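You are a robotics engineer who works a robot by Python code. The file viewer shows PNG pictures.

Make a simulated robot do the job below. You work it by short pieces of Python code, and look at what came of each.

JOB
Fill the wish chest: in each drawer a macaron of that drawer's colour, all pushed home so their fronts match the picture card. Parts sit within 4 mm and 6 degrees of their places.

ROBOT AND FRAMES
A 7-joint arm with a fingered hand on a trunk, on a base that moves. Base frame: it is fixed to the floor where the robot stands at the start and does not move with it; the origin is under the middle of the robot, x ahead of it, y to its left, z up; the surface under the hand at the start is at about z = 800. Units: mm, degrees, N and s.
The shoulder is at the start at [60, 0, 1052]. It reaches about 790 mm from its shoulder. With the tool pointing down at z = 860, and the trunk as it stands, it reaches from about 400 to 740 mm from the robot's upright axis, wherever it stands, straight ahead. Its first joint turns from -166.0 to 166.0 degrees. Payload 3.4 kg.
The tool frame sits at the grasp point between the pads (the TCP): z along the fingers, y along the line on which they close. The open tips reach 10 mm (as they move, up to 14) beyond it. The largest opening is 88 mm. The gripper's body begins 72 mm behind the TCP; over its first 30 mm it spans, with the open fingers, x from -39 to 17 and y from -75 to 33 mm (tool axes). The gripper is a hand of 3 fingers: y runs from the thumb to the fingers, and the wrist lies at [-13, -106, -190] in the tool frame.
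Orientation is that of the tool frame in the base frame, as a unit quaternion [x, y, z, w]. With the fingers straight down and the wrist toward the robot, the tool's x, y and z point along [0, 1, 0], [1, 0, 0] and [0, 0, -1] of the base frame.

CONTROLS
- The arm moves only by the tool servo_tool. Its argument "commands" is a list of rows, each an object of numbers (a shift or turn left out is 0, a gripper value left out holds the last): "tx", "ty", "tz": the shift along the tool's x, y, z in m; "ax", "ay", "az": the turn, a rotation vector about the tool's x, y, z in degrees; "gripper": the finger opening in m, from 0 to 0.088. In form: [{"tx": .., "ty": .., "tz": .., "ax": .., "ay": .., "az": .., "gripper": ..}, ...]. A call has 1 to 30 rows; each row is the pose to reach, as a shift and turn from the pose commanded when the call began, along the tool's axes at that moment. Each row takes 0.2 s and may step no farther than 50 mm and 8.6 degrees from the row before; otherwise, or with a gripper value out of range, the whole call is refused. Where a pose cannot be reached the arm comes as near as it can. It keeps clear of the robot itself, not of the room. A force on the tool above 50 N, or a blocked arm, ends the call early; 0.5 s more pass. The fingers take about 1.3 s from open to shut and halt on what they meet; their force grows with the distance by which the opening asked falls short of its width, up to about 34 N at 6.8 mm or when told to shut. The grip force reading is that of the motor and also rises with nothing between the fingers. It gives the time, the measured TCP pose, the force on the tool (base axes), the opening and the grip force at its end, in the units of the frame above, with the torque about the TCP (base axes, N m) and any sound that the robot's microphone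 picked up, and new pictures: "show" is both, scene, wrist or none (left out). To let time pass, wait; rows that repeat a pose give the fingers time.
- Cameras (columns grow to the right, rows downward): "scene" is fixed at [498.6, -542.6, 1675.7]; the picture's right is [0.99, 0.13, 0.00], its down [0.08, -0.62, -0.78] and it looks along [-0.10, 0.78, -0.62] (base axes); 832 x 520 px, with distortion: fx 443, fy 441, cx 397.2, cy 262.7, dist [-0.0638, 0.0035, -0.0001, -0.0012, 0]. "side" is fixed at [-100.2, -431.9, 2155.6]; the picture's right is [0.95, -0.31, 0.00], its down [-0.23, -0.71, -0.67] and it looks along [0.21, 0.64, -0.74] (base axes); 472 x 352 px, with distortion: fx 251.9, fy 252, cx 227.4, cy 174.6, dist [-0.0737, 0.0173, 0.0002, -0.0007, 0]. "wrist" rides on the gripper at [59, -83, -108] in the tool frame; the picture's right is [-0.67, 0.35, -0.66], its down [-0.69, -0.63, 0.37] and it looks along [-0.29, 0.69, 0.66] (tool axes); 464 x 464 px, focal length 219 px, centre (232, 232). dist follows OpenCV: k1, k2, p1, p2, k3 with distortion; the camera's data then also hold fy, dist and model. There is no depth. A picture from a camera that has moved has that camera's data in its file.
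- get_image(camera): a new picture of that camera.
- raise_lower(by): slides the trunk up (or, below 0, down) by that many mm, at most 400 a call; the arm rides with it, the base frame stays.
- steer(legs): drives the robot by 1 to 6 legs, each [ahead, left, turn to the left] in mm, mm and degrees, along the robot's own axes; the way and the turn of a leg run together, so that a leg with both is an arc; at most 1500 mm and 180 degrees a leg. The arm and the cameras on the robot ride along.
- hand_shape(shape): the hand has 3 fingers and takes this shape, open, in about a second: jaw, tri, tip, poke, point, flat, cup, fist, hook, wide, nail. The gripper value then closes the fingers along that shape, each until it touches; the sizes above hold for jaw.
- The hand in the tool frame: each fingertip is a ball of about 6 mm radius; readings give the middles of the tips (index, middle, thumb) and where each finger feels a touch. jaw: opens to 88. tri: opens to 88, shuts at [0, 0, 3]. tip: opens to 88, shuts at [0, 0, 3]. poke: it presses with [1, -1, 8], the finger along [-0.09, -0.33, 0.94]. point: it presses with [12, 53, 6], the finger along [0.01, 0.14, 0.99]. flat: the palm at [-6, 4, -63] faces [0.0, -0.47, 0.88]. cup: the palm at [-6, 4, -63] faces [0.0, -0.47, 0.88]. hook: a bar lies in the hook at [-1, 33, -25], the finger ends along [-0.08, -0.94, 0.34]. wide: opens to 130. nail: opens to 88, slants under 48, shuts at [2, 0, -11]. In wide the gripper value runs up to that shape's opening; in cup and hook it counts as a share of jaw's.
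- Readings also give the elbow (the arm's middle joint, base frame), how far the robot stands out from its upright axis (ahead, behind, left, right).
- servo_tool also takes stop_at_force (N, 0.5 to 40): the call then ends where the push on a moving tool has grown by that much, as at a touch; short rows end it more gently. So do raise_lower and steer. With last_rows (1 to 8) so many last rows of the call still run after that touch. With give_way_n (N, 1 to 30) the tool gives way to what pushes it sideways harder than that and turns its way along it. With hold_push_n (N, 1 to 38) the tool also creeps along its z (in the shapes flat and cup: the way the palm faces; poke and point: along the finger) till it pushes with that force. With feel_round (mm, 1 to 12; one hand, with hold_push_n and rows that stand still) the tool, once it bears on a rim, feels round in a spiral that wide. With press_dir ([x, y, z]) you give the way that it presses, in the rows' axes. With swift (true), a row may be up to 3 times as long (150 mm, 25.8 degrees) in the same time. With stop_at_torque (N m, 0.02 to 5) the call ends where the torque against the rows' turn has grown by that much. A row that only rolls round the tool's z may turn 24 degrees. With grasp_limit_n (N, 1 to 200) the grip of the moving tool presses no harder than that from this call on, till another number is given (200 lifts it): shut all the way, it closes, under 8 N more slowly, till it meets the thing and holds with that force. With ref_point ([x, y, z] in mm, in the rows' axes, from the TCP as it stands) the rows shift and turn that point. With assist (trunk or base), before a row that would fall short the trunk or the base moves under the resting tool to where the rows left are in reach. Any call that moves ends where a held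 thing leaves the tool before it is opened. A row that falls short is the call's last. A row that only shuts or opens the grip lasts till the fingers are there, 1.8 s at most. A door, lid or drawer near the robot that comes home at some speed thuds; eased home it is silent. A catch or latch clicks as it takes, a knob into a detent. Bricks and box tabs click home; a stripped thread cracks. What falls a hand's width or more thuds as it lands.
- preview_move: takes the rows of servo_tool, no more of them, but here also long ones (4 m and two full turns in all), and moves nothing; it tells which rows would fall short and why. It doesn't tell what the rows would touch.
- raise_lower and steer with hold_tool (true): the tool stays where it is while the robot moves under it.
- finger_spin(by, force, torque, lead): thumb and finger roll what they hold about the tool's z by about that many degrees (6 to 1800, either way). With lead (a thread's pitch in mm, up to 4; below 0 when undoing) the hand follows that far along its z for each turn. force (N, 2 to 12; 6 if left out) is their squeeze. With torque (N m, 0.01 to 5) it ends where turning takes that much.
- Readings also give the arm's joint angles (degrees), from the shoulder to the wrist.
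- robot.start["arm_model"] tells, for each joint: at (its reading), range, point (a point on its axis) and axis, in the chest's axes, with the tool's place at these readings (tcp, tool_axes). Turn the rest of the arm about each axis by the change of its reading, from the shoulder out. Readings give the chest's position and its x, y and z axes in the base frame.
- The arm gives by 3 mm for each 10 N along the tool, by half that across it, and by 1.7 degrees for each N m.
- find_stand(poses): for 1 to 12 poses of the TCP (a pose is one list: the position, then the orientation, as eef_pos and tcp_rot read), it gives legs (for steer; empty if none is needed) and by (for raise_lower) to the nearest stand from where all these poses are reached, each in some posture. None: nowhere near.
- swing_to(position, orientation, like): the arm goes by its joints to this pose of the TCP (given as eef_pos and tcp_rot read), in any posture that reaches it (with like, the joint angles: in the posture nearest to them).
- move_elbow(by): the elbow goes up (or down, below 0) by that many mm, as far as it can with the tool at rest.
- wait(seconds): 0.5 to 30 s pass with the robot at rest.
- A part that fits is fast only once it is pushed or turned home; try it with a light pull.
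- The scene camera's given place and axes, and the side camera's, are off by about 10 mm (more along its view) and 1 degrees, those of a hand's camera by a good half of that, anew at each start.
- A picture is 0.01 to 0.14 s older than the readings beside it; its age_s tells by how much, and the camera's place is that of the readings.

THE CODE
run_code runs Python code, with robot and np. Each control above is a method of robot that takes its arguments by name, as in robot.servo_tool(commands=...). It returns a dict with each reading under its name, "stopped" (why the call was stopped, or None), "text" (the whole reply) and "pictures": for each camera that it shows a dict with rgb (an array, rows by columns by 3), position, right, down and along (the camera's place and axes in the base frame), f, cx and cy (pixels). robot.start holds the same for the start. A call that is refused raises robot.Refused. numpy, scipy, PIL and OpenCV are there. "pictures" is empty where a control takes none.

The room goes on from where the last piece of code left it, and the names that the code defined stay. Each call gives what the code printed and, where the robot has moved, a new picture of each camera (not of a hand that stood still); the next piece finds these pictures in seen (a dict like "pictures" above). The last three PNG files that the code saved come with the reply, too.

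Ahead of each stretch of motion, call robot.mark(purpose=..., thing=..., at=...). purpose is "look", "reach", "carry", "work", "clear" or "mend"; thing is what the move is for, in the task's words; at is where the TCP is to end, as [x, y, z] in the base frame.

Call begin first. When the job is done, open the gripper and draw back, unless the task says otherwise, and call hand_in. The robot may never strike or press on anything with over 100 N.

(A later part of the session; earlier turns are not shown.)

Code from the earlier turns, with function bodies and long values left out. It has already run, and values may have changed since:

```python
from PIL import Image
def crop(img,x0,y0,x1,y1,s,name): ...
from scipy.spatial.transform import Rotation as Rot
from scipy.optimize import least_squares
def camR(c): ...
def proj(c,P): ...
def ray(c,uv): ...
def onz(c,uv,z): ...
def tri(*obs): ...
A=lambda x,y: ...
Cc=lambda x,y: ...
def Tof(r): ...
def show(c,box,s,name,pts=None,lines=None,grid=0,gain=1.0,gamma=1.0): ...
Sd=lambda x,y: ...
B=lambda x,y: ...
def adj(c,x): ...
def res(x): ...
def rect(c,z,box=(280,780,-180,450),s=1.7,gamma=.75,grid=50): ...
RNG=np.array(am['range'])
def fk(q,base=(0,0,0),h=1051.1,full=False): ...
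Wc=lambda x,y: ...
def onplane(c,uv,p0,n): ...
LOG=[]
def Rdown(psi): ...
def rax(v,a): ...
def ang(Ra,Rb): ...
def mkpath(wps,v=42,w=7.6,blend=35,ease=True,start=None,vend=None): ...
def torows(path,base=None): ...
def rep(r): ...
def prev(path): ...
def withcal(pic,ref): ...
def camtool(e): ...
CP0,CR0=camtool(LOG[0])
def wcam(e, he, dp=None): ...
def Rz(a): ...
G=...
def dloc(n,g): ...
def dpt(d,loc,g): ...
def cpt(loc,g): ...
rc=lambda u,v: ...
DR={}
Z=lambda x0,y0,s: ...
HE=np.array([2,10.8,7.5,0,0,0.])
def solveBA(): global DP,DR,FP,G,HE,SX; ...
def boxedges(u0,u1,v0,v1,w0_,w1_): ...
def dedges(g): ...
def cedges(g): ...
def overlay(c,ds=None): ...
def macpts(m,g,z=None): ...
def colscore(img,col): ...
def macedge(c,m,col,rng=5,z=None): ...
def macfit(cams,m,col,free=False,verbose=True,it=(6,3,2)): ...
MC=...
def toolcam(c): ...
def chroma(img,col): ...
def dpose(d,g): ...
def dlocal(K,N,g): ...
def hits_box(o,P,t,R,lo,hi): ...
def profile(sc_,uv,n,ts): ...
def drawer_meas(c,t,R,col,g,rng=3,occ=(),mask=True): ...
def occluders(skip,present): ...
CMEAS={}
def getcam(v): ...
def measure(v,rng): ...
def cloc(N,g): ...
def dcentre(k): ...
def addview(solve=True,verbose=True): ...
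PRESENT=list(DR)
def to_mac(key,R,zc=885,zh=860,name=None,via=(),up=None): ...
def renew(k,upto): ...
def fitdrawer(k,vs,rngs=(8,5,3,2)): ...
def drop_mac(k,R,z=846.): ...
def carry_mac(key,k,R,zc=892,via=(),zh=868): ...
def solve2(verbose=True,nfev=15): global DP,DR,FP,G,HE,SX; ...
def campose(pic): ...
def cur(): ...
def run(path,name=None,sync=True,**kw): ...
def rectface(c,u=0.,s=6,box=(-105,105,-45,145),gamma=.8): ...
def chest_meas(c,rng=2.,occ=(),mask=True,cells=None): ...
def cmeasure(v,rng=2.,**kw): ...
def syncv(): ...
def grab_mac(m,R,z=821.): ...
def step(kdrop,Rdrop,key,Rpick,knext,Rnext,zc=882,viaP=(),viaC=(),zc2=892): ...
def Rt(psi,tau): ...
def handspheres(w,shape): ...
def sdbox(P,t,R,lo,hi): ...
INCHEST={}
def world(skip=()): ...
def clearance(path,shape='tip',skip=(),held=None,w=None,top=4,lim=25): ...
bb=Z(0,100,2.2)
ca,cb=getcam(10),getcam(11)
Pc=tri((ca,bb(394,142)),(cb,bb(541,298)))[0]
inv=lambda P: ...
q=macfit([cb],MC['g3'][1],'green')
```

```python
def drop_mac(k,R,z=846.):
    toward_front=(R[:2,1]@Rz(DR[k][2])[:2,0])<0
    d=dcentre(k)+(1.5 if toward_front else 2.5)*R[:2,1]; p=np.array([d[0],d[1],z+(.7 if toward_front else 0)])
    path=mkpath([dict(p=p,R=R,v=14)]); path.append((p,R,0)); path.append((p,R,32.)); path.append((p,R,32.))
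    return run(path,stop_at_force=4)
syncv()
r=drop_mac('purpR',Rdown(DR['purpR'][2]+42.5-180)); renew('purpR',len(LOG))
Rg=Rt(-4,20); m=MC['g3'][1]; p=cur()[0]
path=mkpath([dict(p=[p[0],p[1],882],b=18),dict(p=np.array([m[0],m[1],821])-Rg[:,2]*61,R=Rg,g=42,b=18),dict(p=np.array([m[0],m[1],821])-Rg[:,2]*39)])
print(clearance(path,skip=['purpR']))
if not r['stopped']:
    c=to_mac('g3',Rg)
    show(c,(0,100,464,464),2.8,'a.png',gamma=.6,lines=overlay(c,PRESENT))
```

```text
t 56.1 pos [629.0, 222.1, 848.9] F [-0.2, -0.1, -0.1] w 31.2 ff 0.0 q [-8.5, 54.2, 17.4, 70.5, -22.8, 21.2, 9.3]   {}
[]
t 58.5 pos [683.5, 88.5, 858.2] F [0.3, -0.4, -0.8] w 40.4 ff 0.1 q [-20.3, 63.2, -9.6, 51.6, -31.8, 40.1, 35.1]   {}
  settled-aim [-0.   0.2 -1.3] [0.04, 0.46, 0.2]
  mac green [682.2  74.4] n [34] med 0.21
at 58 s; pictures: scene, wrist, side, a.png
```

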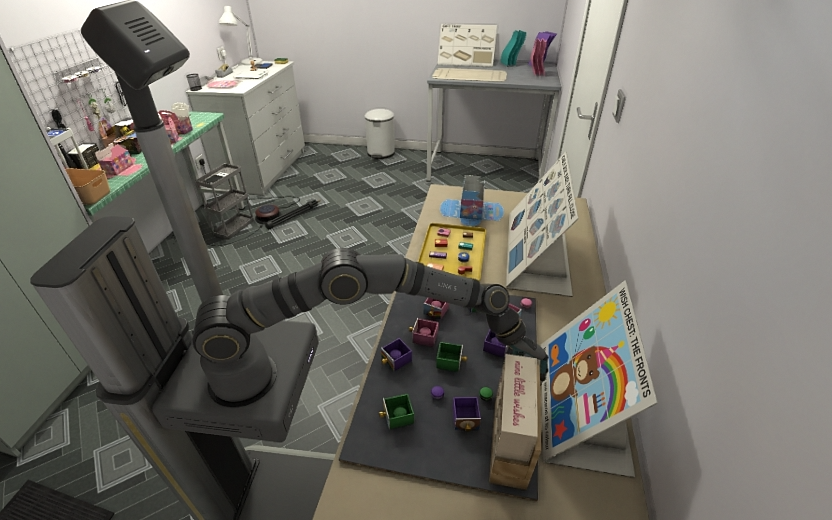

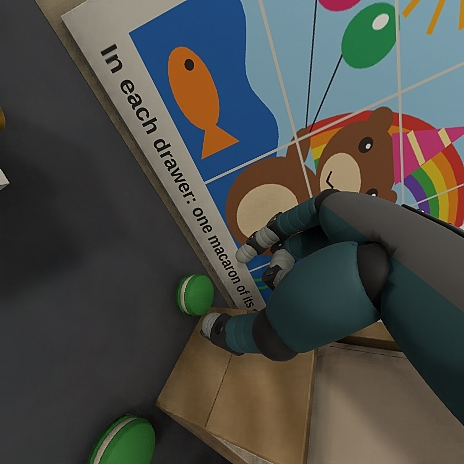

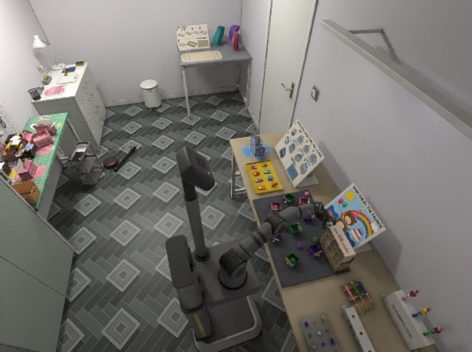

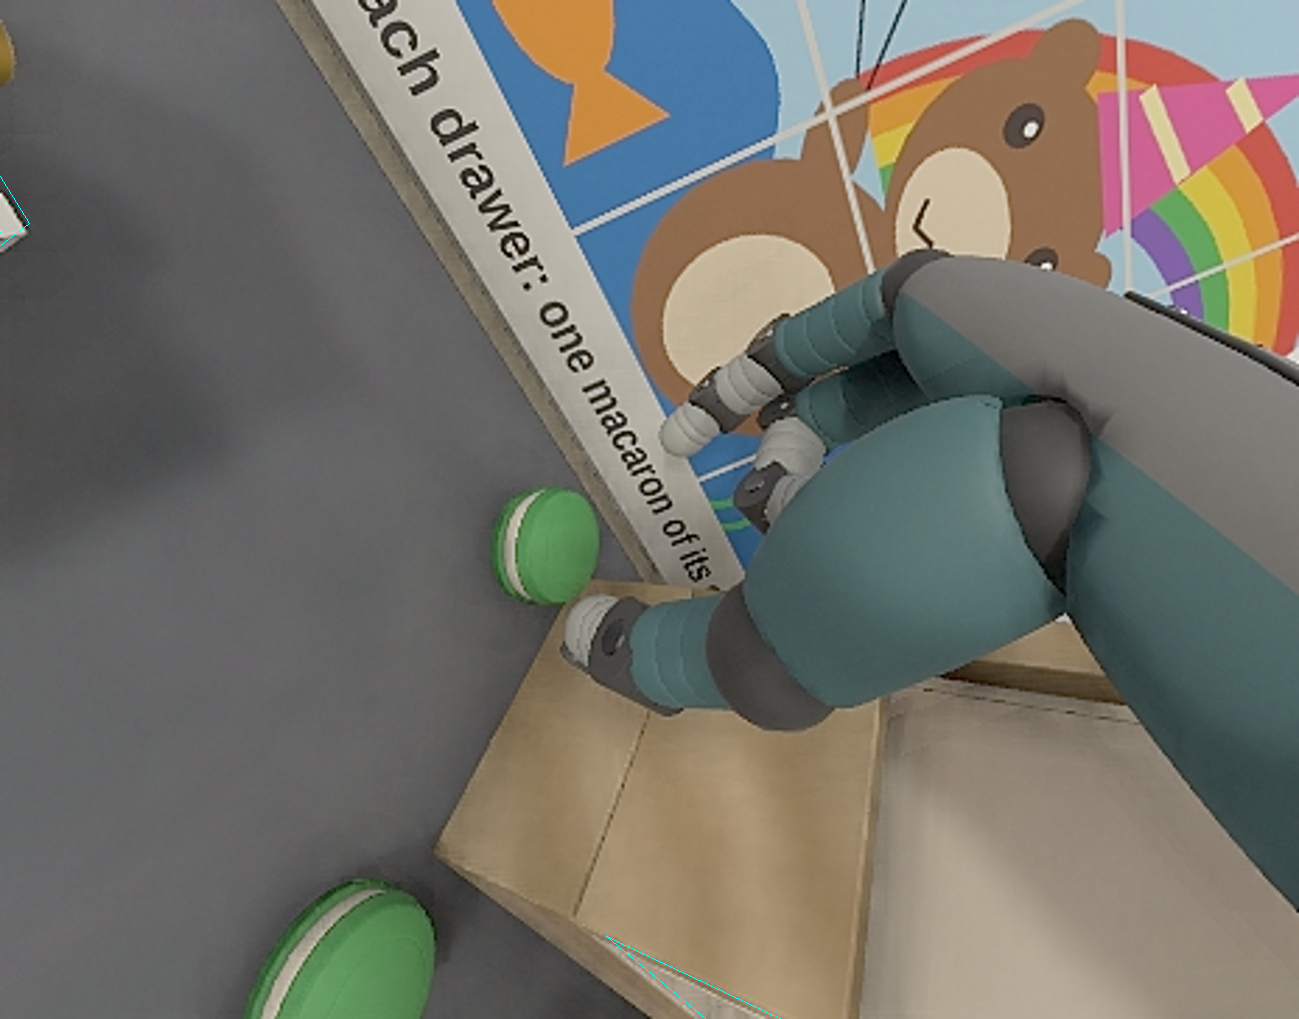

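```python
def grab_mac(m,R,z=821.):
    p=np.array([m[0],m[1],z-3])-3*R[:,2]; path=mkpath([dict(p=p,R=R,v=22)]); path.append((p,R,path[-1][2])); path.append((p,R,0))
    return run(path,grasp_limit_n=5)
def drop_mac(k,R,z=846.):
    toward_front=(R[:2,1]@Rz(DR[k][2])[:2,0])<0
    d=dcentre(k)+(1.5 if toward_front else 2.5)*R[:2,1]-2*R[:2,2]; p=np.array([d[0],d[1],z+(.7 if toward_front else 0)+3*np.hypot(*R[:2,2])])
    path=mkpath([dict(p=p,R=R,v=14)]); path.append((p,R,0)); path.append((p,R,32.)); path.append((p,R,32.))
    return run(path,stop_at_force=4)
Rf=Rt(DR['fish'][2]+42.5,16)
p=np.array([682.5,74.4,821]); d=dcentre('fish')
pth=mkpath([dict(p=p),dict(p=p-Rg[:,2]*71,b=25),dict(p=[d[0],d[1],892],R=Rf,b=22),dict(p=[d[0],d[1],868])]); print(clearance(pth,top=6)); prev(pth)
```

```text
[('fish', 9.5, 'index', 15), ('mat', 11.3, 'index', 1), ('card', 15.7, 'index', 1), ('standback', 18.4, 'body', 1), ('stand', 20.6, 'thumb', 1), ('chest', 24.2, 'body', 1)]
every row is in reach
fingertips at the last pose, as now bent (base frame): [[586.0, 403.0, 867.0], [571.0, 377.0, 910.0], [568.0, 353.0, 867.0]]
at 58 s; pictures: scene, wrist, side
```

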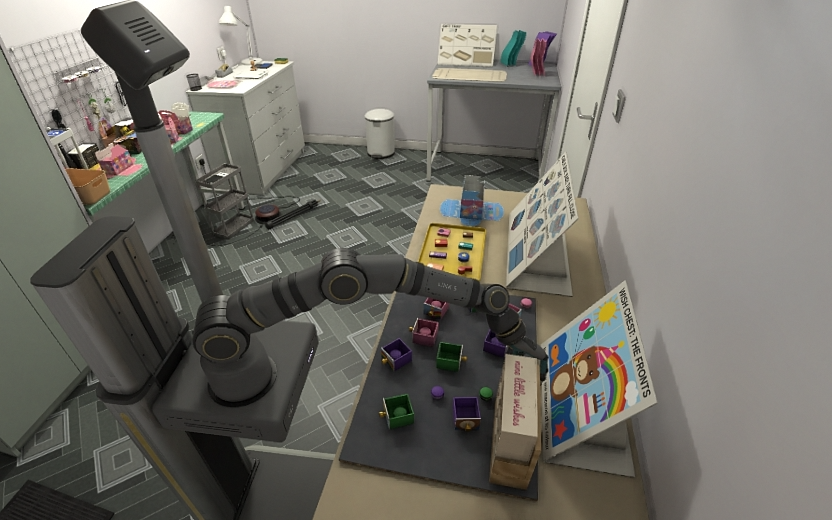

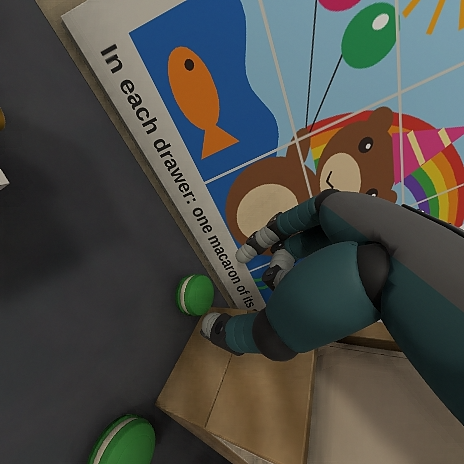

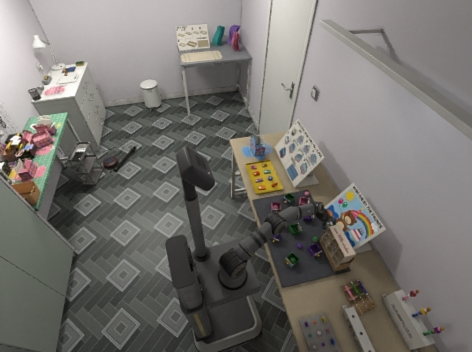

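```python
r=grab_mac((682.5,74.4),Rg,z=821.5)
if 21<r['gripper_width']<32:
    c=carry_mac('g3','fish',Rf,zc=896,zh=869)
    show(c,(0,100,464,464),2.6,'a.png',gamma=.6,lines=overlay(c,PRESENT))
```

```text
t 61.0 pos [683.4, 76.3, 822.0] F [0.1, -0.3, 0.0] w 26.9 ff 5.4 q [-20.3, 66.0, -11.7, 54.1, -32.8, 34.6, 38.4]   {'touch': [[-0.6, 14.1, 3.5], None, [0.6, -15.7, 1.6]]}
t 64.6 pos [578.1, 381.0, 871.5] F [0.0, -1.2, 1.0] w 24.9 ff 5.0 q [-16.0, 62.2, 34.5, 58.5, -28.6, 27.9, -31.6]   {'touch': [[0.2, 14.4, 3.2], None, [0.8, -15.4, 1.9]]}
  settled-aim [-0.6  1.6  1.4] [-0.02, -0.2, -0.05]
   fish [551.8 363.9  28.2] -> [550.5 363.2  28.4] n 19 med 0.14
at 65 s; pictures: scene, wrist, side, a.png
```

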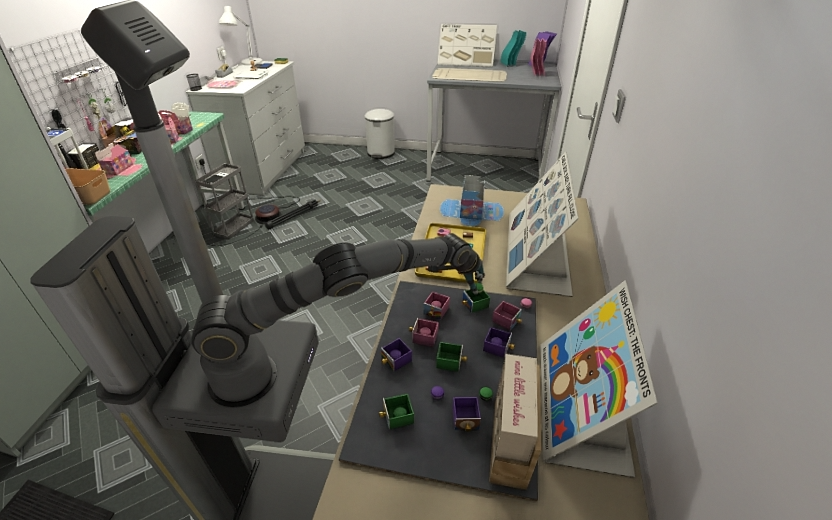

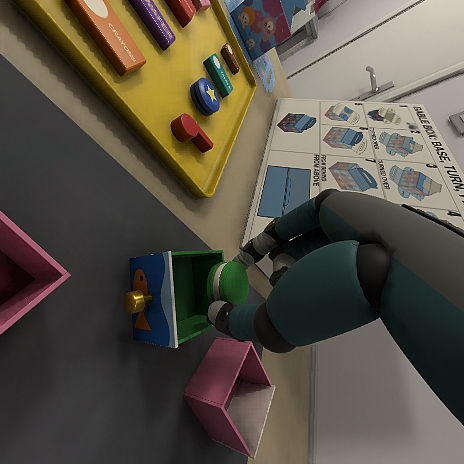

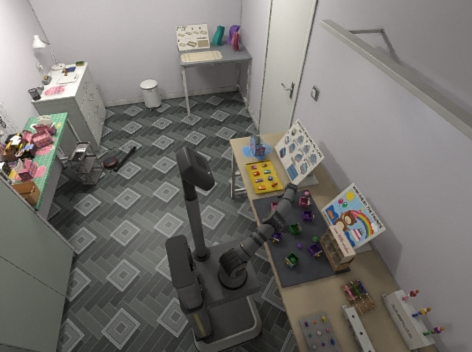

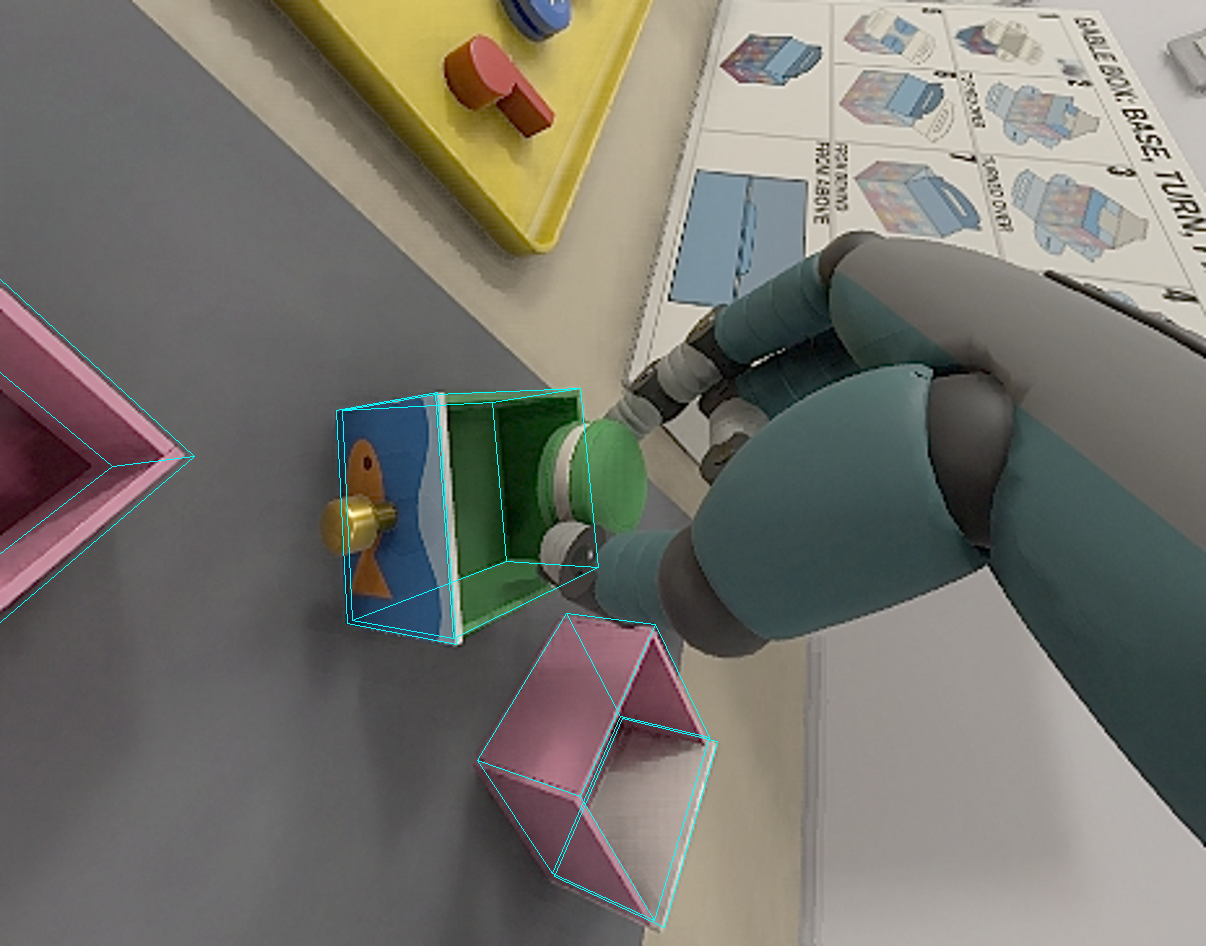

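```python
R2=Rt(15,20); m=MC['g2'][1]; p=cur()[0]
path=mkpath([dict(p=[p[0],p[1],884],b=18,g=32),dict(p=np.array([m[0],m[1],821])-R2[:,2]*63,R=R2,g=42,b=18),dict(p=np.array([m[0],m[1],821])-R2[:,2]*39)])
print(clearance(path,skip=['fish']))
step('fish',Rf,'g2',R2,'greenM',Rt(DR['greenM'][2]+42.5-180,16),zc=884,zc2=896)
```

```text
[('purpR', 23.1, 'index', 5), ('stand', 24.0, 'middle', 10)]
t 66.8 pos [577.1, 379.0, 846.9] F [-0.1, -1.0, 0.3] w 31.5 ff 0.0 q [-16.0, 64.0, 33.4, 59.8, -29.0, 24.8, -31.5]   {}
t 69.8 pos [596.0, 81.3, 856.2] F [0.8, 0.3, 0.1] w 40.9 ff 0.0 q [-30.2, 40.3, -20.5, 96.5, -33.4, 9.2, 28.2]   {}
  settled-aim [ 2.1 -2.4 -2.2] [-0.04, 0.1, 0.06]
  mac green [595.5  69.1] n [32] med 0.18
t 72.5 pos [593.9, 72.1, 823.9] F [-0.7, -0.3, -1.0] w 27.0 ff 4.2 q [-32.4, 45.5, -24.5, 97.0, -32.8, 3.7, 30.7]   {'touch': [[-1.3, 15.7, 2.6], None, [-1.2, -14.8, 3.2]]}
t 74.7 pos [510.2, 165.7, 871.7] F [-0.2, -0.3, -0.6] w 23.2 ff 5.0 q [-30.2, 25.1, -9.6, 115.2, -33.8, 0.5, 15.2]   {'touch': [[-0.5, 14.9, 3.7], None, [-0.8, -15.5, 3.5]]}
  settled-aim [-1.2  0.6  1.5] [0.16, 0.1, -0.31]
   greenM [536.4 160.2 173.8] -> [535.  160.3 173.7] n 27 med 0.11
at 75 s; pictures: scene, wrist, side, b.png, a.png
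```

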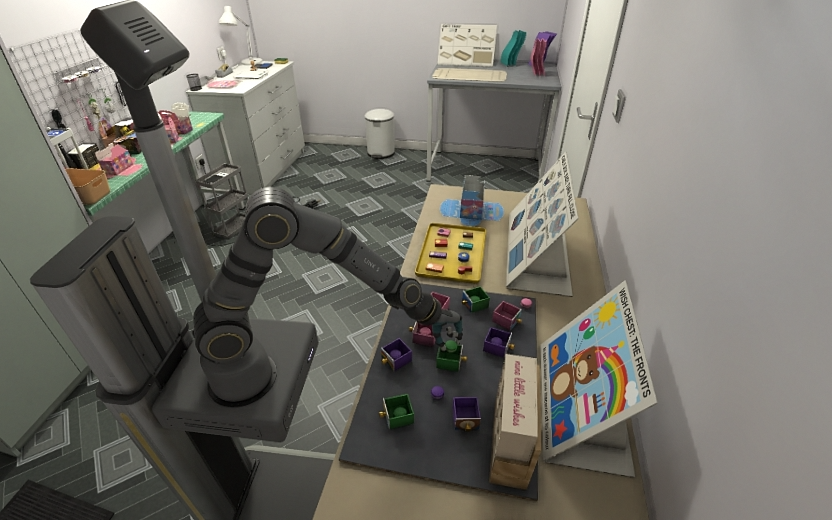

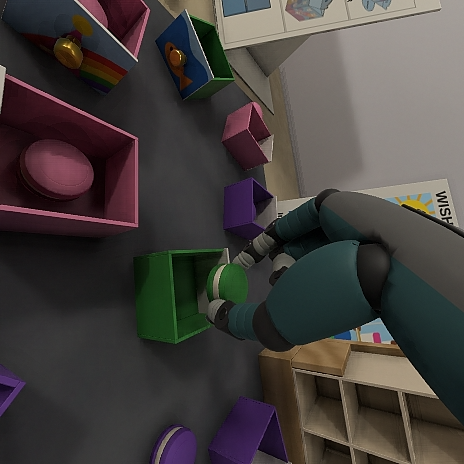

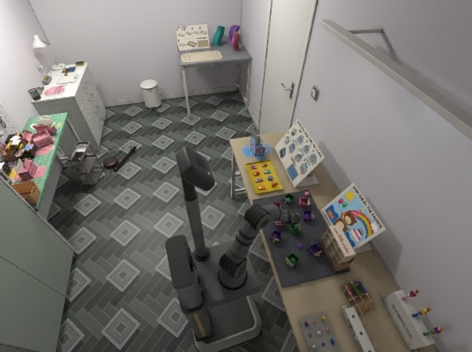

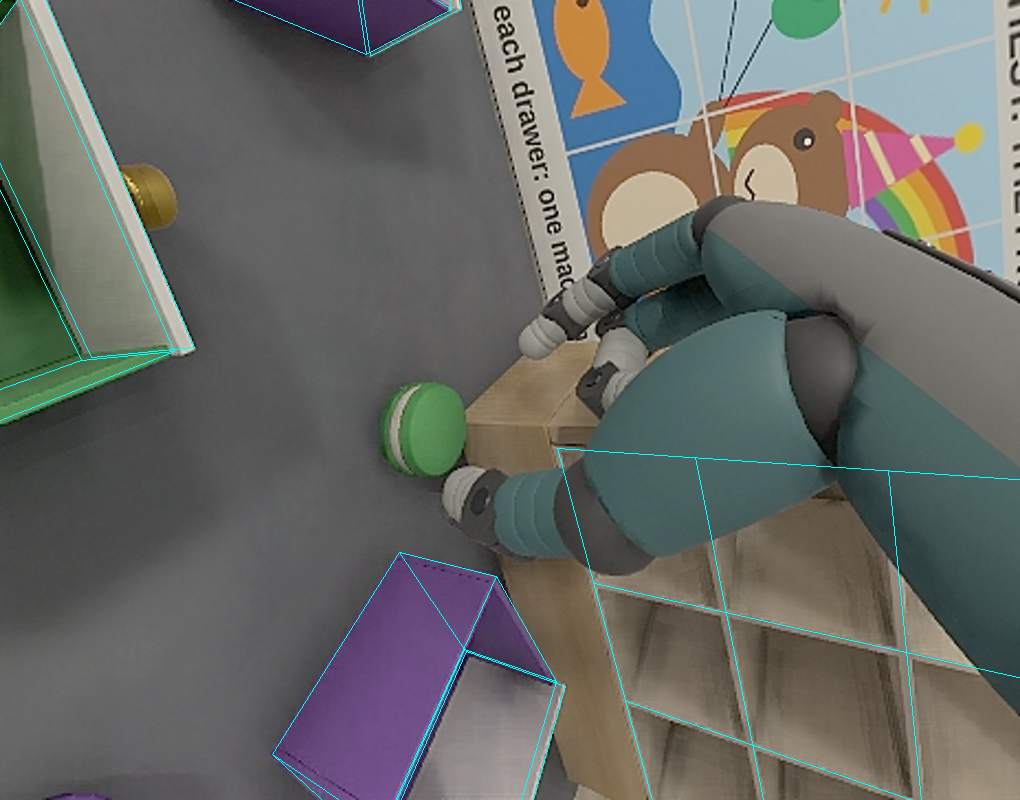

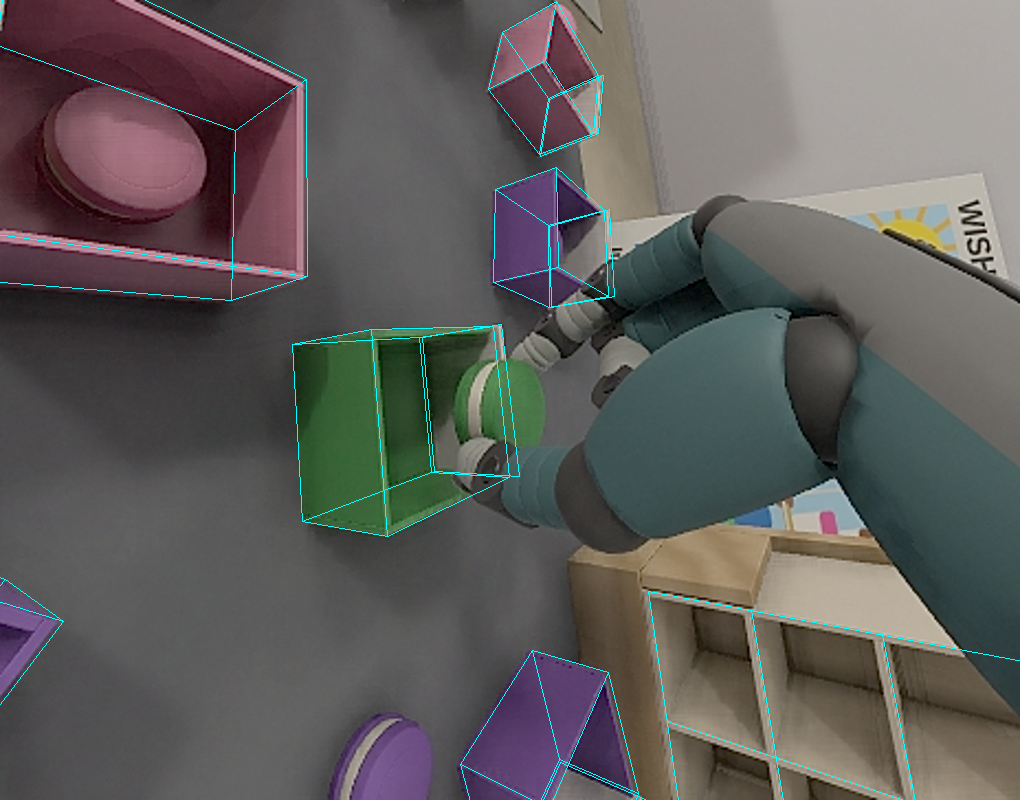

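```python
step('greenM',Rt(DR['greenM'][2]+42.5-180,16),'p2',Rt(45,10),'purpN',Rt(DR['purpN'][2]-42.5,10),zc=884,zc2=888)
```

```text
t 77.2 pos [508.6, 163.8, 848.4] F [0.4, 0.6, 1.0] w 31.3 ff 0.0 q [-34.3, 28.8, -14.3, 115.5, -32.5, -3.8, 15.4]   {}
t 79.3 pos [481.4, 63.1, 861.9] F [-0.1, 0.0, 0.3] w 39.9 ff 0.1 q [47.6, 31.6, 52.6, 124.3, -29.0, 3.6, -27.1]   {}
  settled-aim [ 0.2 -1.2  0.5] [-0.12, -0.47, 0.27]
  mac purple [485.9  62. ] n [30] med 0.14
t 82.4 pos [485.5, 64.7, 820.9] F [0.4, 0.1, 1.6] w 22.9 ff 5.3 q [36.8, 36.2, 40.5, 122.0, -29.8, -1.8, -26.8]   {'touch': [[-1.5, 12.3, 4.0], None, [-0.6, -17.0, 2.7]]}
t 84.3 pos [552.1, 14.2, 866.8] F [-0.2, -0.4, 0.8] w 22.9 ff 5.2 q [54.9, 53.6, 61.3, 101.1, -33.5, 24.9, -46.3]   {'touch': [[-1.5, 12.7, 3.6], None, [-0.6, -16.1, 3.0]]}
  settled-aim [-0.7  3.4 -0.4] [-0.07, 0.37, -0.1]
   purpN [552.8 -20.1  96.2] -> [552.6 -19.5  96.4] n 24 med 0.13
at 84 s; pictures: scene, wrist, side, b.png, a.png
```

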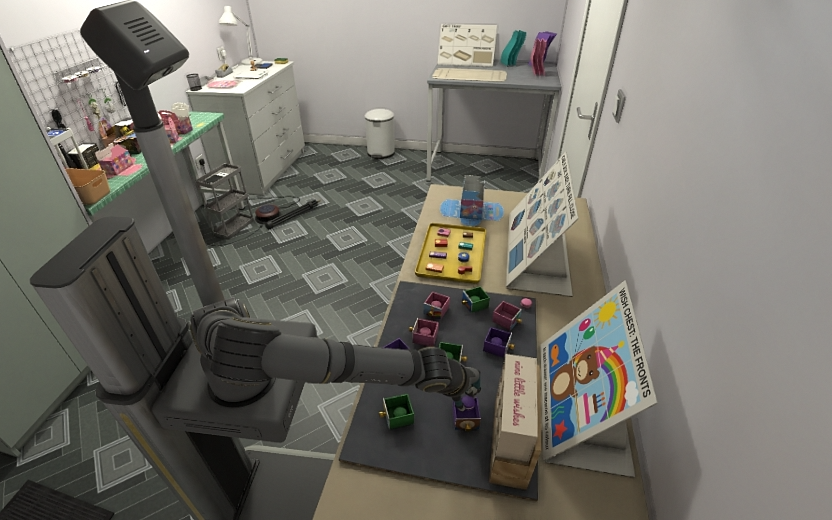

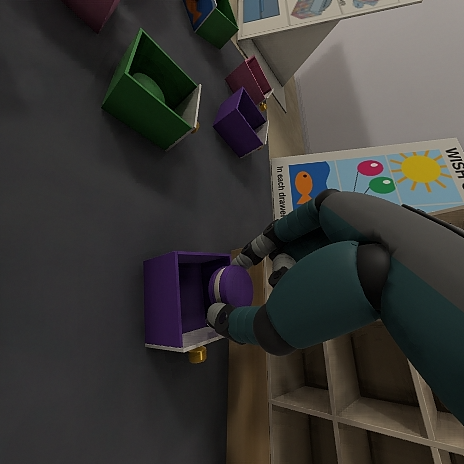

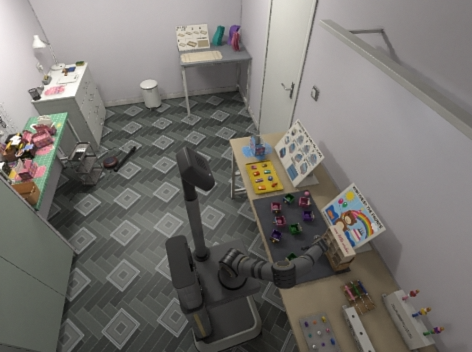

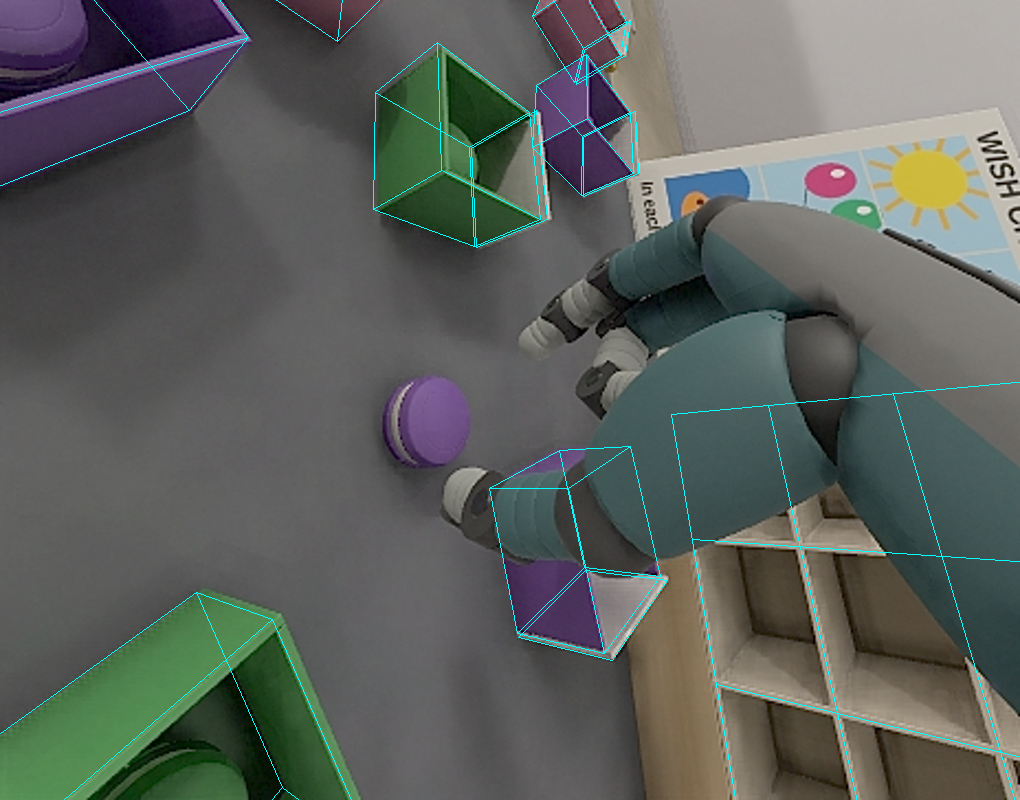

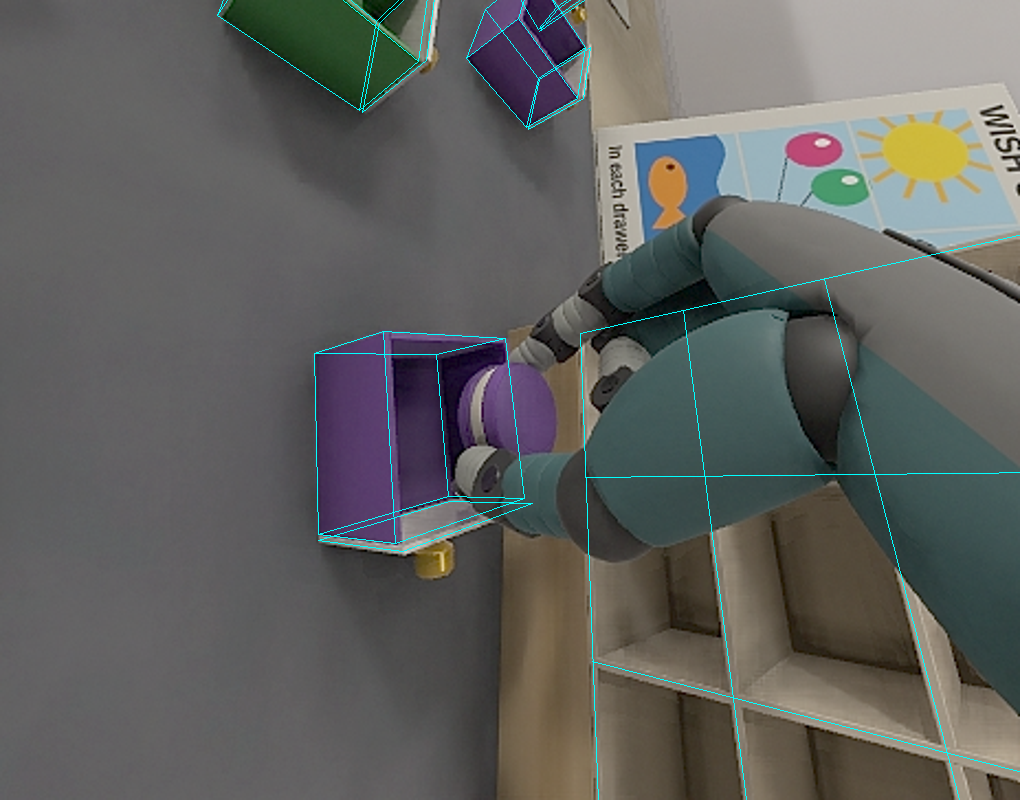

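```python
print([(i,e['name']) for i,e in enumerate(LOG)])
for v in range(12,len(LOG)):
    measure(v,3); cmeasure(v,2)
solve2(False)
for v in range(1,len(LOG)):
    measure(v,2); 
    if v in CMEAS: cmeasure(v,1.2)
solve2(2)
# knob from two views
def dinv(k,P): t,R=dpose(DR[k],G); return (P-t)@R
c=getcam(3); kk=[z for z in LOG[3]['present'] if z.startswith('purpL')][0]
def knobpts(g,kl=18,k0=10,r=6.5,h=20):
    a=np.linspace(0,2*np.pi,24); return np.concatenate([np.stack([np.full(24,-u),r*np.cos(a),h+r*np.sin(a)],1) for u in (kl,k0)])
ims=[]
for v,k in [(3,'purpL'),(2,'pinkL'),(9,'pinkL'),(13,'fish')]:
    c=getcam(v); kk=[z for z in LOG[v]['present'] if z.startswith(k)][0]; t,R=dpose(DR[kk],G); uv=proj(c,t+knobpts(G)@R.T); m=uv.mean(0)
    ims.append(show(c,(m[0]-30,m[1]-30,m[0]+30,m[1]+30),8,None,gamma=.6,lines=list(zip(uv[:-1],uv[1:]))))
im=Image.new('RGB',(980,980)); [im.paste(z,(490*(i%2),490*(i//2))) for i,z in enumerate(ims)]; im.save('a.png')
```

```text
[(0, 'start'), (1, 'h_p1'), (2, 'h_p1b'), (3, 'd_purpL'), (4, 'h_g1'), (5, 'd_greenN'), (6, 'h_k2'), (7, 'd_star'), (8, 'h_k1'), (9, 'd_pinkL'), (10, 'h_p3'), (11, 'd_purpR'), (12, 'h_g3'), (13, 'd_fish'), (14, 'h_g2'), (15, 'd_greenM'), (16, 'h_p2'), (17, 'd_purpN')]
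HE [2.42, 9.17, 7.13, -0.05, 0.08, 0.28] [0.4, 0.45, 0.72, 0.03, 0.03, 0.08]
{'zm': (809.48, 0.77), 'D': (55.64, 0.1), 'Wb': (52.28, 0.1), 'Hb': (37.41, 0.1), 'Hp': (40.13, 0.1), 'cx': (607.47, 0.54), 'cy': (-38.98, 0.48), 'cpsi': (-5.85, 0.12), 'cz': (850.78, 0.77), 'py': (57.14, 0.11), 'pz': (45.13, 0.1), 'bias': (0.25, 0.04)}
{'fish': [550.8, 363.1, 28.2], 'pinkL': [457.4, 315.5, 68.4], 'star': [416.4, 242.1, -9.7], 'purpL': [358.6, 138.0, 42.8], 'greenN': [376.5, -11.5, 20.2], 'purpN': [552.7, -20.1, 96.3], 'greenM': [536.4, 160.0, 173.4], 'purpR': [654.0, 212.5, 161.2], 'pinkR': [681.1, 305.3, 147.8]}
0 116 0.16 dp [0.41, -0.36, -0.62, -0.02, -0.02, -0.07] eef-cam [0. 0. 0.] [-0.0, 0.0, -0.0]
1 144 0.08 dp [-0.07, -0.08, -0.52, -0.01, 0.03, -0.02] eef-cam [-0.   0.3  0.7] [-0.01, 0.02, 0.08]
2 69 0.09 dp [0.38, -0.57, 0.25, 0.03, -0.03, 0.06] eef-cam [ 2.5 -1.8  0.9] [0.09, -0.05, 0.08]
3 48 0.07 dp [-0.66, 0.03, -0.37, -0.02, 0.03, -0.1] eef-cam [ 0.1 -1.   0.5] [-0.05, -0.01, -0.04]
4 100 0.1 dp [0.34, 0.74, -0.55, -0.01, 0.02, -0.02] eef-cam [1.  0.5 0.7] [-0.07, 0.02, 0.04]
5 110 0.11 dp [0.21, -0.22, 0.16, 0.02, -0.02, -0.06] eef-cam [ 0.5 -0.8  2.8] [-0.1, 0.01, 0.1]
6 96 0.07 dp [0.08, -1.2, 0.79, 0.05, -0.01, -0.02] eef-cam [1.7 0.2 1.9] [0.11, -0.14, 0.18]
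7 131 0.07 dp [-0.33, -0.32, 0.56, -0.04, -0.02, 0.01] eef-cam [-0.1 -1.1  2.9] [-0.08, -0.02, 0.09]
8 113 0.1 dp [-0.93, -0.78, -0.45, -0.01, 0.03, -0.07] eef-cam [-2.4 -1.  -0.2] [-0.08, -0.1, 0.09]
9 71 0.07 dp [0.08, 0.44, -0.28, 0.01, 0.03, 0.11] eef-cam [-1.6 -0.4  0.5] [-0.03, -0.08, 0.28]
10 33 0.07 dp [-0.16, 0.78, 0.28, -0.02, -0.0, 0.05] eef-cam [-0.8  1.1  1.3] [-0.24, -0.03, 0.11]
11 70 0.09 dp [-0.4, 0.42, 0.5, 0.06, 0.04, 0.02] eef-cam [-0.9  1.   2.6] [0.0, 0.13, 0.24]
12 0 0.0 dp [0.0, -0.0, -0.0, -0.0, -0.0, 0.0] eef-cam [-1.1  1.6  1.8] [0.09, 0.01, -0.07]
13 53 0.06 dp [1.1, 0.67, -0.12, 0.01, -0.04, 0.02] eef-cam [ 1.4 -0.1  1.1] [-0.11, 0.01, 0.13]
14 92 0.09 dp [-0.08, 0.35, 0.49, 0.0, -0.03, -0.02] eef-cam [-0.4  1.5  0.8] [-0.02, -0.07, 0.13]
15 166 0.08 dp [0.4, 0.22, 1.29, -0.03, 0.03, 0.06] eef-cam [0.8 0.4 2.2] [-0.11, 0.01, 0.25]
16 165 0.1 dp [-0.75, -0.05, 0.23, -0.02, -0.01, 0.01] eef-cam [ 0.  -1.7  2. ] [-0.07, 0.01, 0.26]
17 112 0.1 dp [0.24, -0.04, -0.91, 0.03, 0.02, 0.03] eef-cam [ 1.5  1.  -0.8] [0.03, -0.13, 0.23]
at 84 s; pictures: a.png
```

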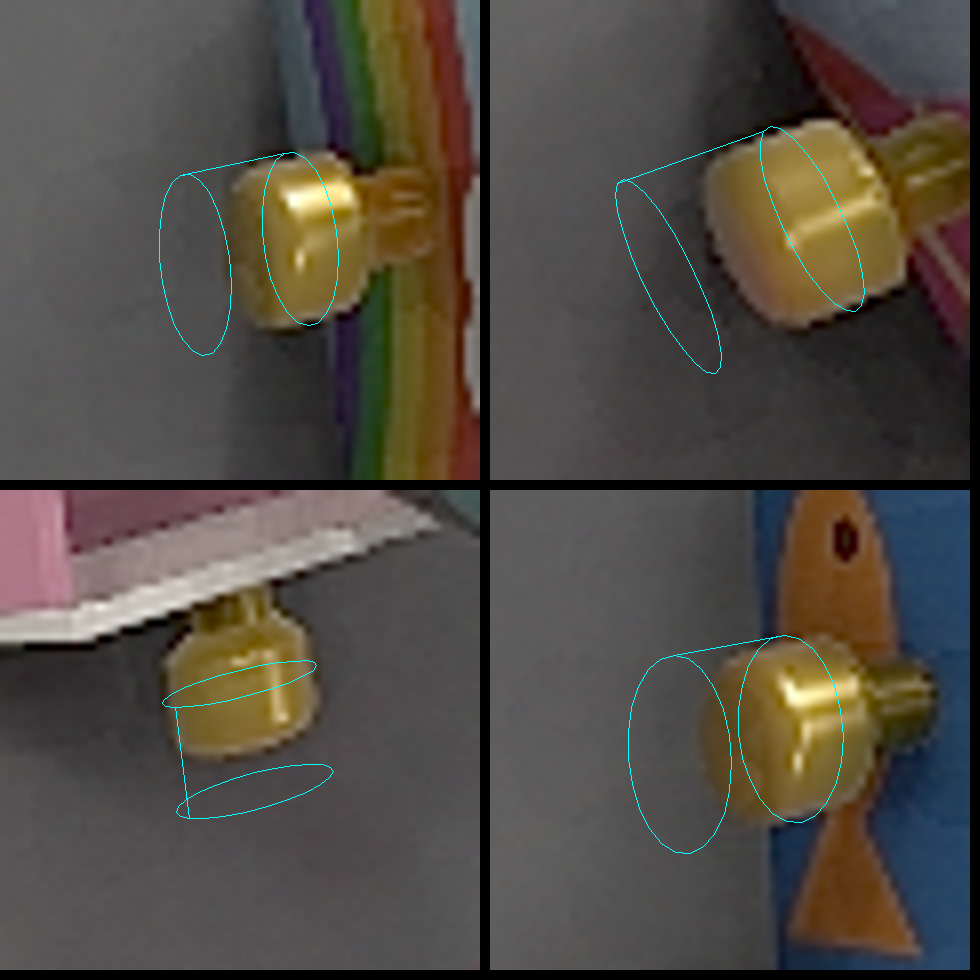

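```python
cps=np.array([camtool(e)[0] for e in LOG]); print(cps.mean(0).round(2).tolist(),cps.std(0))
rv=np.array([Rot.from_matrix(CR0.T@camtool(e)[1]).as_rotvec() for e in LOG]); print(np.degrees(rv.mean(0)).round(2).tolist(),np.degrees(rv.std(0)).round(2).tolist())
old=(CP0.copy(),CR0.copy())
CP0n=np.array([58.8,-83.4,-108.0]); HE[:3]+=CP0-CP0n; CP0=CP0n
dR=Rot.from_rotvec(rv.mean(0)).as_matrix(); CR0=CR0@dR
solve2(False); solve2(True)
print('cam in tool',CP0+HE[:3])
def Rgrip(yaw,th,cfg):
    s,c=np.sin(np.radians(th)),np.cos(np.radians(th)); z=np.array([s,0,-c]); y=np.array([0,1. if cfg=='A' else -1.,0]); return Rz(yaw)@np.array([np.cross(y,z),y,z]).T
def gripoff(th,cfg,u0=5.,w=20.):
    s,c=np.sin(np.radians(th)),np.cos(np.radians(th))
    return np.array([u0+(5 if cfg=='A' else 9)*c-3*s,0,w])
def cellpose(i,j,u,dz=2.4): return cpt((u,(1-i)*G['py'],j*G['pz']+1.3+dz),G)
def ik(p,R,qs,base=(0,0,0),h=1052.,qref=None):
    def res(q):
        P,Rm=fk(q,base,h); return np.r_[(P-p),np.degrees(Rot.from_matrix(Rm@R.T).as_rotvec())*5,(q[5])*.01,(q[2])*.004]
    s=least_squares(res,np.clip(qs,RNG[:,0]+1,RNG[:,1]-1),bounds=(RNG[:,0],RNG[:,1])); return s.x,np.linalg.norm(s.fun[:6])
CELL=dict(greenN=(0,2),pinkL=(1,2),purpL=(2,2),fish=(0,0),purpN=(1,0),star=(2,0))
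def world(skip=()):
    t=cpt((0,0,0),G);R=Rz(G['cpsi']); W={'chest':(t,R,(0,-87,-1.3),(61,87,136.6)),'stand':(t,R,(0,-95,-42),(70,95,50)),'standback':(t,R,(60,-95,-42),(70,95,125))}
    W['card']=(np.array([741,246,804.]),Rz(-6.3)@rax([0,1,0],30.5),(0,-320,0),(60,0,285))
    W['card2']=(np.array([700,450,806.]),Rz(-5.6)@rax([0,1,0],30.5),(0,0,0),(60,320,280))
    W['mat']=(np.array([0,0,G['zm']]),np.eye(3),(290,-400,-40),(1000,1000,0))
    for k in PRESENT:
        if k in skip: continue
        W[k]=(*dpose(DR[k],G),(0,-26,0),(56,26,40)); W[k+'.knob']=(*dpose(DR[k],G),(-14,-6.5,13.5),(0,6.5,26.5))
    for k,(i,j) in INCHEST.items():
        if k in skip: continue
        W[k+'.knob']=(cpt((0,(1-i)*G['py'],j*G['pz']+1.3),G),R,(-14,-6.5,13.5),(0,6.5,26.5))
    return W
for k in ['purpN','star','fish','greenN','purpL','pinkL','greenM','purpR','pinkR']:
    for cfg,th in (('A',30),('B',38)):
        R=Rgrip(DR[k][2],th,cfg); p=dpt(DR[k],gripoff(th,cfg),G); wr=p+R@np.array([-13,-106,-190.])
        print(k,cfg,'wrist',wr.round(0),'dist',np.linalg.norm(wr-[60,0,1052]).round(0),clearance([(p,R,68)],'jaw',skip=[k],lim=15))
for cfg,th in (('A',30),('A',22),('A',15),('B',38),('B',30)):
    for i,j in [(0,0),(1,0),(2,0),(0,1),(1,1),(2,1),(1,2)]:
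        R=Rgrip(G['cpsi'],th,cfg); p=cellpose(i,j,-25)+Rz(G['cpsi'])@gripoff(th,cfg); p2=cellpose(i,j,-23)+Rz(G['cpsi'])@gripoff(th,cfg)
        Sp,nm=handspheres(56,'jaw'); P=p+Sp[:,:3]@R.T; d=sdbox(P,*world()['chest'])-Sp[:,3]; o={n:round(float(min(d[a] for a in range(len(nm)) if nm[a]==n)),0) for n in set(nm)}
        if i==1: print(cfg,th,(i,j),o)
```

```text
[59.0, -84.12, -107.15] [1.  1.1 1.1]
[-0.01, -0.04, -0.12] [0.08, 0.07, 0.1]
HE [2.23, 8.99, 7.39, -0.06, 0.08, 0.29] [0.42, 0.44, 0.72, 0.03, 0.03, 0.08]
{'zm': (809.25, 0.76), 'D': (55.64, 0.1), 'Wb': (52.28, 0.1), 'Hb': (37.4, 0.1), 'Hp': (40.13, 0.1), 'cx': (607.42, 0.54), 'cy': (-39.22, 0.49), 'cpsi': (-5.85, 0.12), 'cz': (850.55, 0.76), 'py': (57.14, 0.11), 'pz': (45.13, 0.1), 'bias': (0.25, 0.04)}
{'fish': [550.8, 362.8, 28.2], 'pinkL': [457.3, 315.3, 68.4], 'star': [416.3, 241.8, -9.7], 'purpL': [358.5, 137.8, 42.8], 'greenN': [376.5, -11.7, 20.2], 'purpN': [552.7, -20.3, 96.3], 'greenM': [536.4, 159.7, 173.4], 'purpR': [653.9, 212.3, 161.2], 'pinkR': [681.1, 305.1, 147.8]}
cam in tool [  61.   -74.4 -100.6]
purpN A wrist [ 666.  -84. 1000.] dist 614.0 [('chest', -63.4, 'wrist', 0), ('stand', -35.7, 'cam', 0), ('standback', -33.3, 'wrist', 0), ('mat', 8.9, 'index', 0)]
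purpN B wrist [ 460. -148.  971.] dist 434.0 [('stand', -2.3, 'middle', 0), ('chest', -1.0, 'middle', 0), ('mat', 6.1, 'middle', 0)]
star A wrist [ 324.  150. 1000.] dist 308.0 [('mat', 8.9, 'index', 0), ('purpL', 10.3, 'thumb', 0)]
star B wrist [319. 366. 971.] dist 456.0 [('purpL', 0.6, 'middle', 0), ('mat', 6.1, 'middle', 0)]
fish A wrist [ 534.  234. 1000.] dist 531.0 [('mat', 8.9, 'index', 0)]
fish B wrist [398. 401. 971.] dist 530.0 [('mat', 6.1, 'middle', 0)]
greenN A wrist [ 342. -137. 1000.] dist 318.0 [('mat', 8.9, 'index', 0)]
greenN B wrist [230.  47. 971.] dist 194.0 [('mat', 6.1, 'middle', 0)]
purpL A wrist [ 375.    8. 1000.] dist 319.0 [('mat', 8.9, 'index', 0)]
purpL B wrist [201. 136. 971.] dist 212.0 [('mat', 6.1, 'middle', 0)]
pinkL A wrist [ 528.  206. 1000.] dist 514.0 [('mat', 8.9, 'index', 0)]
pinkL B wrist [316. 246. 971.] dist 364.0 [('mat', 6.1, 'middle', 0), ('star', 10.8, 'middle', 0)]
greenM A wrist [ 624.  256. 1000.] dist 622.0 [('mat', 8.9, 'index', 0)]
greenM B wrist [640.  41. 971.] dist 588.0 [('chest', -55.8, 'wrist', 0), ('standback', -16.7, 'wrist', 0), ('stand', -0.2, 'wrist', 0), ('mat', 6.1, 'middle', 0)]
purpR A wrist [ 760.  288. 1000.] dist 759.0 [('card', -2.1, 'cam', 0), ('mat', 8.9, 'index', 0)]
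purpR B wrist [730.  74. 971.] dist 679.0 [('standback', -1.1, 'wrist', 0), ('mat', 6.1, 'middle', 0), ('chest', 10.9, 'wrist', 0)]
pinkR A wrist [ 802.  354. 1000.] dist 824.0 [('mat', 8.9, 'index', 0), ('purpR', 14.6, 'index', 0)]
pinkR B wrist [724. 153. 971.] dist 686.0 [('mat', 6.1, 'middle', 0)]
A 30 (1, 0) {'thumb': 10.0, 'middle': 2.0, 'cam': 85.0, 'index': 14.0, 'wrist': 28.0, 'body': 22.0}
A 30 (1, 1) {'thumb': 10.0, 'middle': 2.0, 'cam': 86.0, 'index': 14.0, 'wrist': 36.0, 'body': 26.0}
A 30 (1, 2) {'thumb': 10.0, 'middle': 2.0, 'cam': 101.0, 'index': 14.0, 'wrist': 66.0, 'body': 61.0}
A 22 (1, 0) {'thumb': 9.0, 'middle': 1.0, 'cam': 72.0, 'index': 14.0, 'wrist': 13.0, 'body': 9.0}
A 22 (1, 1) {'thumb': 9.0, 'middle': 1.0, 'cam': 76.0, 'index': 14.0, 'wrist': 26.0, 'body': 17.0}
A 22 (1, 2) {'thumb': 9.0, 'middle': 1.0, 'cam': 96.0, 'index': 14.0, 'wrist': 62.0, 'body': 58.0}
A 15 (1, 0) {'thumb': 9.0, 'middle': 0.0, 'cam': 60.0, 'index': 14.0, 'wrist': -1.0, 'body': -2.0}
A 15 (1, 1) {'thumb': 9.0, 'middle': 0.0, 'cam': 67.0, 'index': 14.0, 'wrist': 19.0, 'body': 11.0}
A 15 (1, 2) {'thumb': 9.0, 'middle': 0.0, 'cam': 92.0, 'index': 14.0, 'wrist': 59.0, 'body': 55.0}
B 38 (1, 0) {'thumb': 7.0, 'middle': 14.0, 'cam': 7.0, 'index': 3.0, 'wrist': 59.0, 'body': 48.0}
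B 38 (1, 1) {'thumb': 7.0, 'middle': 14.0, 'cam': 36.0, 'index': 3.0, 'wrist': 60.0, 'body': 48.0}
B 38 (1, 2) {'thumb': 7.0, 'middle': 14.0, 'cam': 78.0, 'index': 3.0, 'wrist': 74.0, 'body': 65.0}
B 30 (1, 0) {'thumb': 6.0, 'middle': 14.0, 'cam': -9.0, 'index': 2.0, 'wrist': 47.0, 'body': 37.0}
B 30 (1, 1) {'thumb': 6.0, 'middle': 14.0, 'cam': 30.0, 'index': 2.0, 'wrist': 49.0, 'body': 38.0}
B 30 (1, 2) {'thumb': 6.0, 'middle': 14.0, 'cam': 75.0, 'index': 2.0, 'wrist': 70.0, 'body': 60.0}
at 84 s; pictures: none, as the robot has not moved
```

```python
k='purpN'
def gpose(k,cfg,th,off=0.,dyaw=0.,u0=5.,w=20.):
    R=Rgrip(DR[k][2]+dyaw,th,cfg); return dpt(DR[k],gripoff(th,cfg,u0,w),G)-off*R[:,1],R
for op,off,dy in [(62,1,0),(72,6,0),(72,6,-6),(80,10,-6),(80,10,-10),(76,7,-10),(86,12,-10)]:
    p,R=gpose(k,'B',38,off,dy); print(op,off,dy,clearance([(p-R[:,2]*s,R,op) for s in (0,10,20,30,45)],'jaw',lim=15))
p,R=gpose(k,'B',38,9,-8)
Ri=Rgrip(G['cpsi'],38,'B'); pi=cellpose(1,0,-64)+Rz(G['cpsi'])@gripoff(38,'B')
path=mkpath([dict(p=p-R[:,2]*45,R=R),dict(p=p),dict(p=p+[-10,0,40]),dict(p=pi-[15,0,0],R=Ri),dict(p=pi+[40,0,0])]); r=prev(path)
```

```text
62 1 0 [('chest', -5.6, 'middle', 4), ('stand', -5.6, 'middle', 4), ('purpN', 4.0, 'index', 2), ('mat', 6.1, 'middle', 0)]
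72 6 0 [('chest', -3.3, 'middle', 4), ('stand', -3.3, 'middle', 4), ('purpN', 4.0, 'index', 2), ('mat', 6.1, 'middle', 0)]
72 6 -6 [('chest', 1.5, 'middle', 4), ('stand', 1.5, 'middle', 4), ('purpN', 3.1, 'index', 2), ('mat', 6.1, 'middle', 0)]
80 10 -6 [('purpN', 3.1, 'index', 2), ('chest', 3.4, 'middle', 4), ('stand', 3.4, 'middle', 4), ('mat', 6.1, 'middle', 0)]
80 10 -10 [('purpN', 2.6, 'middle', 0), ('mat', 6.1, 'middle', 0), ('chest', 6.9, 'middle', 4), ('stand', 6.9, 'middle', 4)]
76 7 -10 [('purpN', 3.6, 'middle', 0), ('chest', 5.0, 'middle', 4), ('stand', 5.0, 'middle', 4), ('mat', 6.1, 'middle', 0)]
86 12 -10 [('purpN', 3.6, 'middle', 0), ('mat', 6.1, 'middle', 0), ('chest', 7.3, 'middle', 4), ('stand', 7.3, 'middle', 4)]
every row is in reach
fingertips at the last pose, as now bent (base frame): [[596.0, -51.0, 872.0], [561.0, -28.0, 908.0], [598.0, -14.0, 873.0]]
at 84 s; pictures: scene, wrist, side
```

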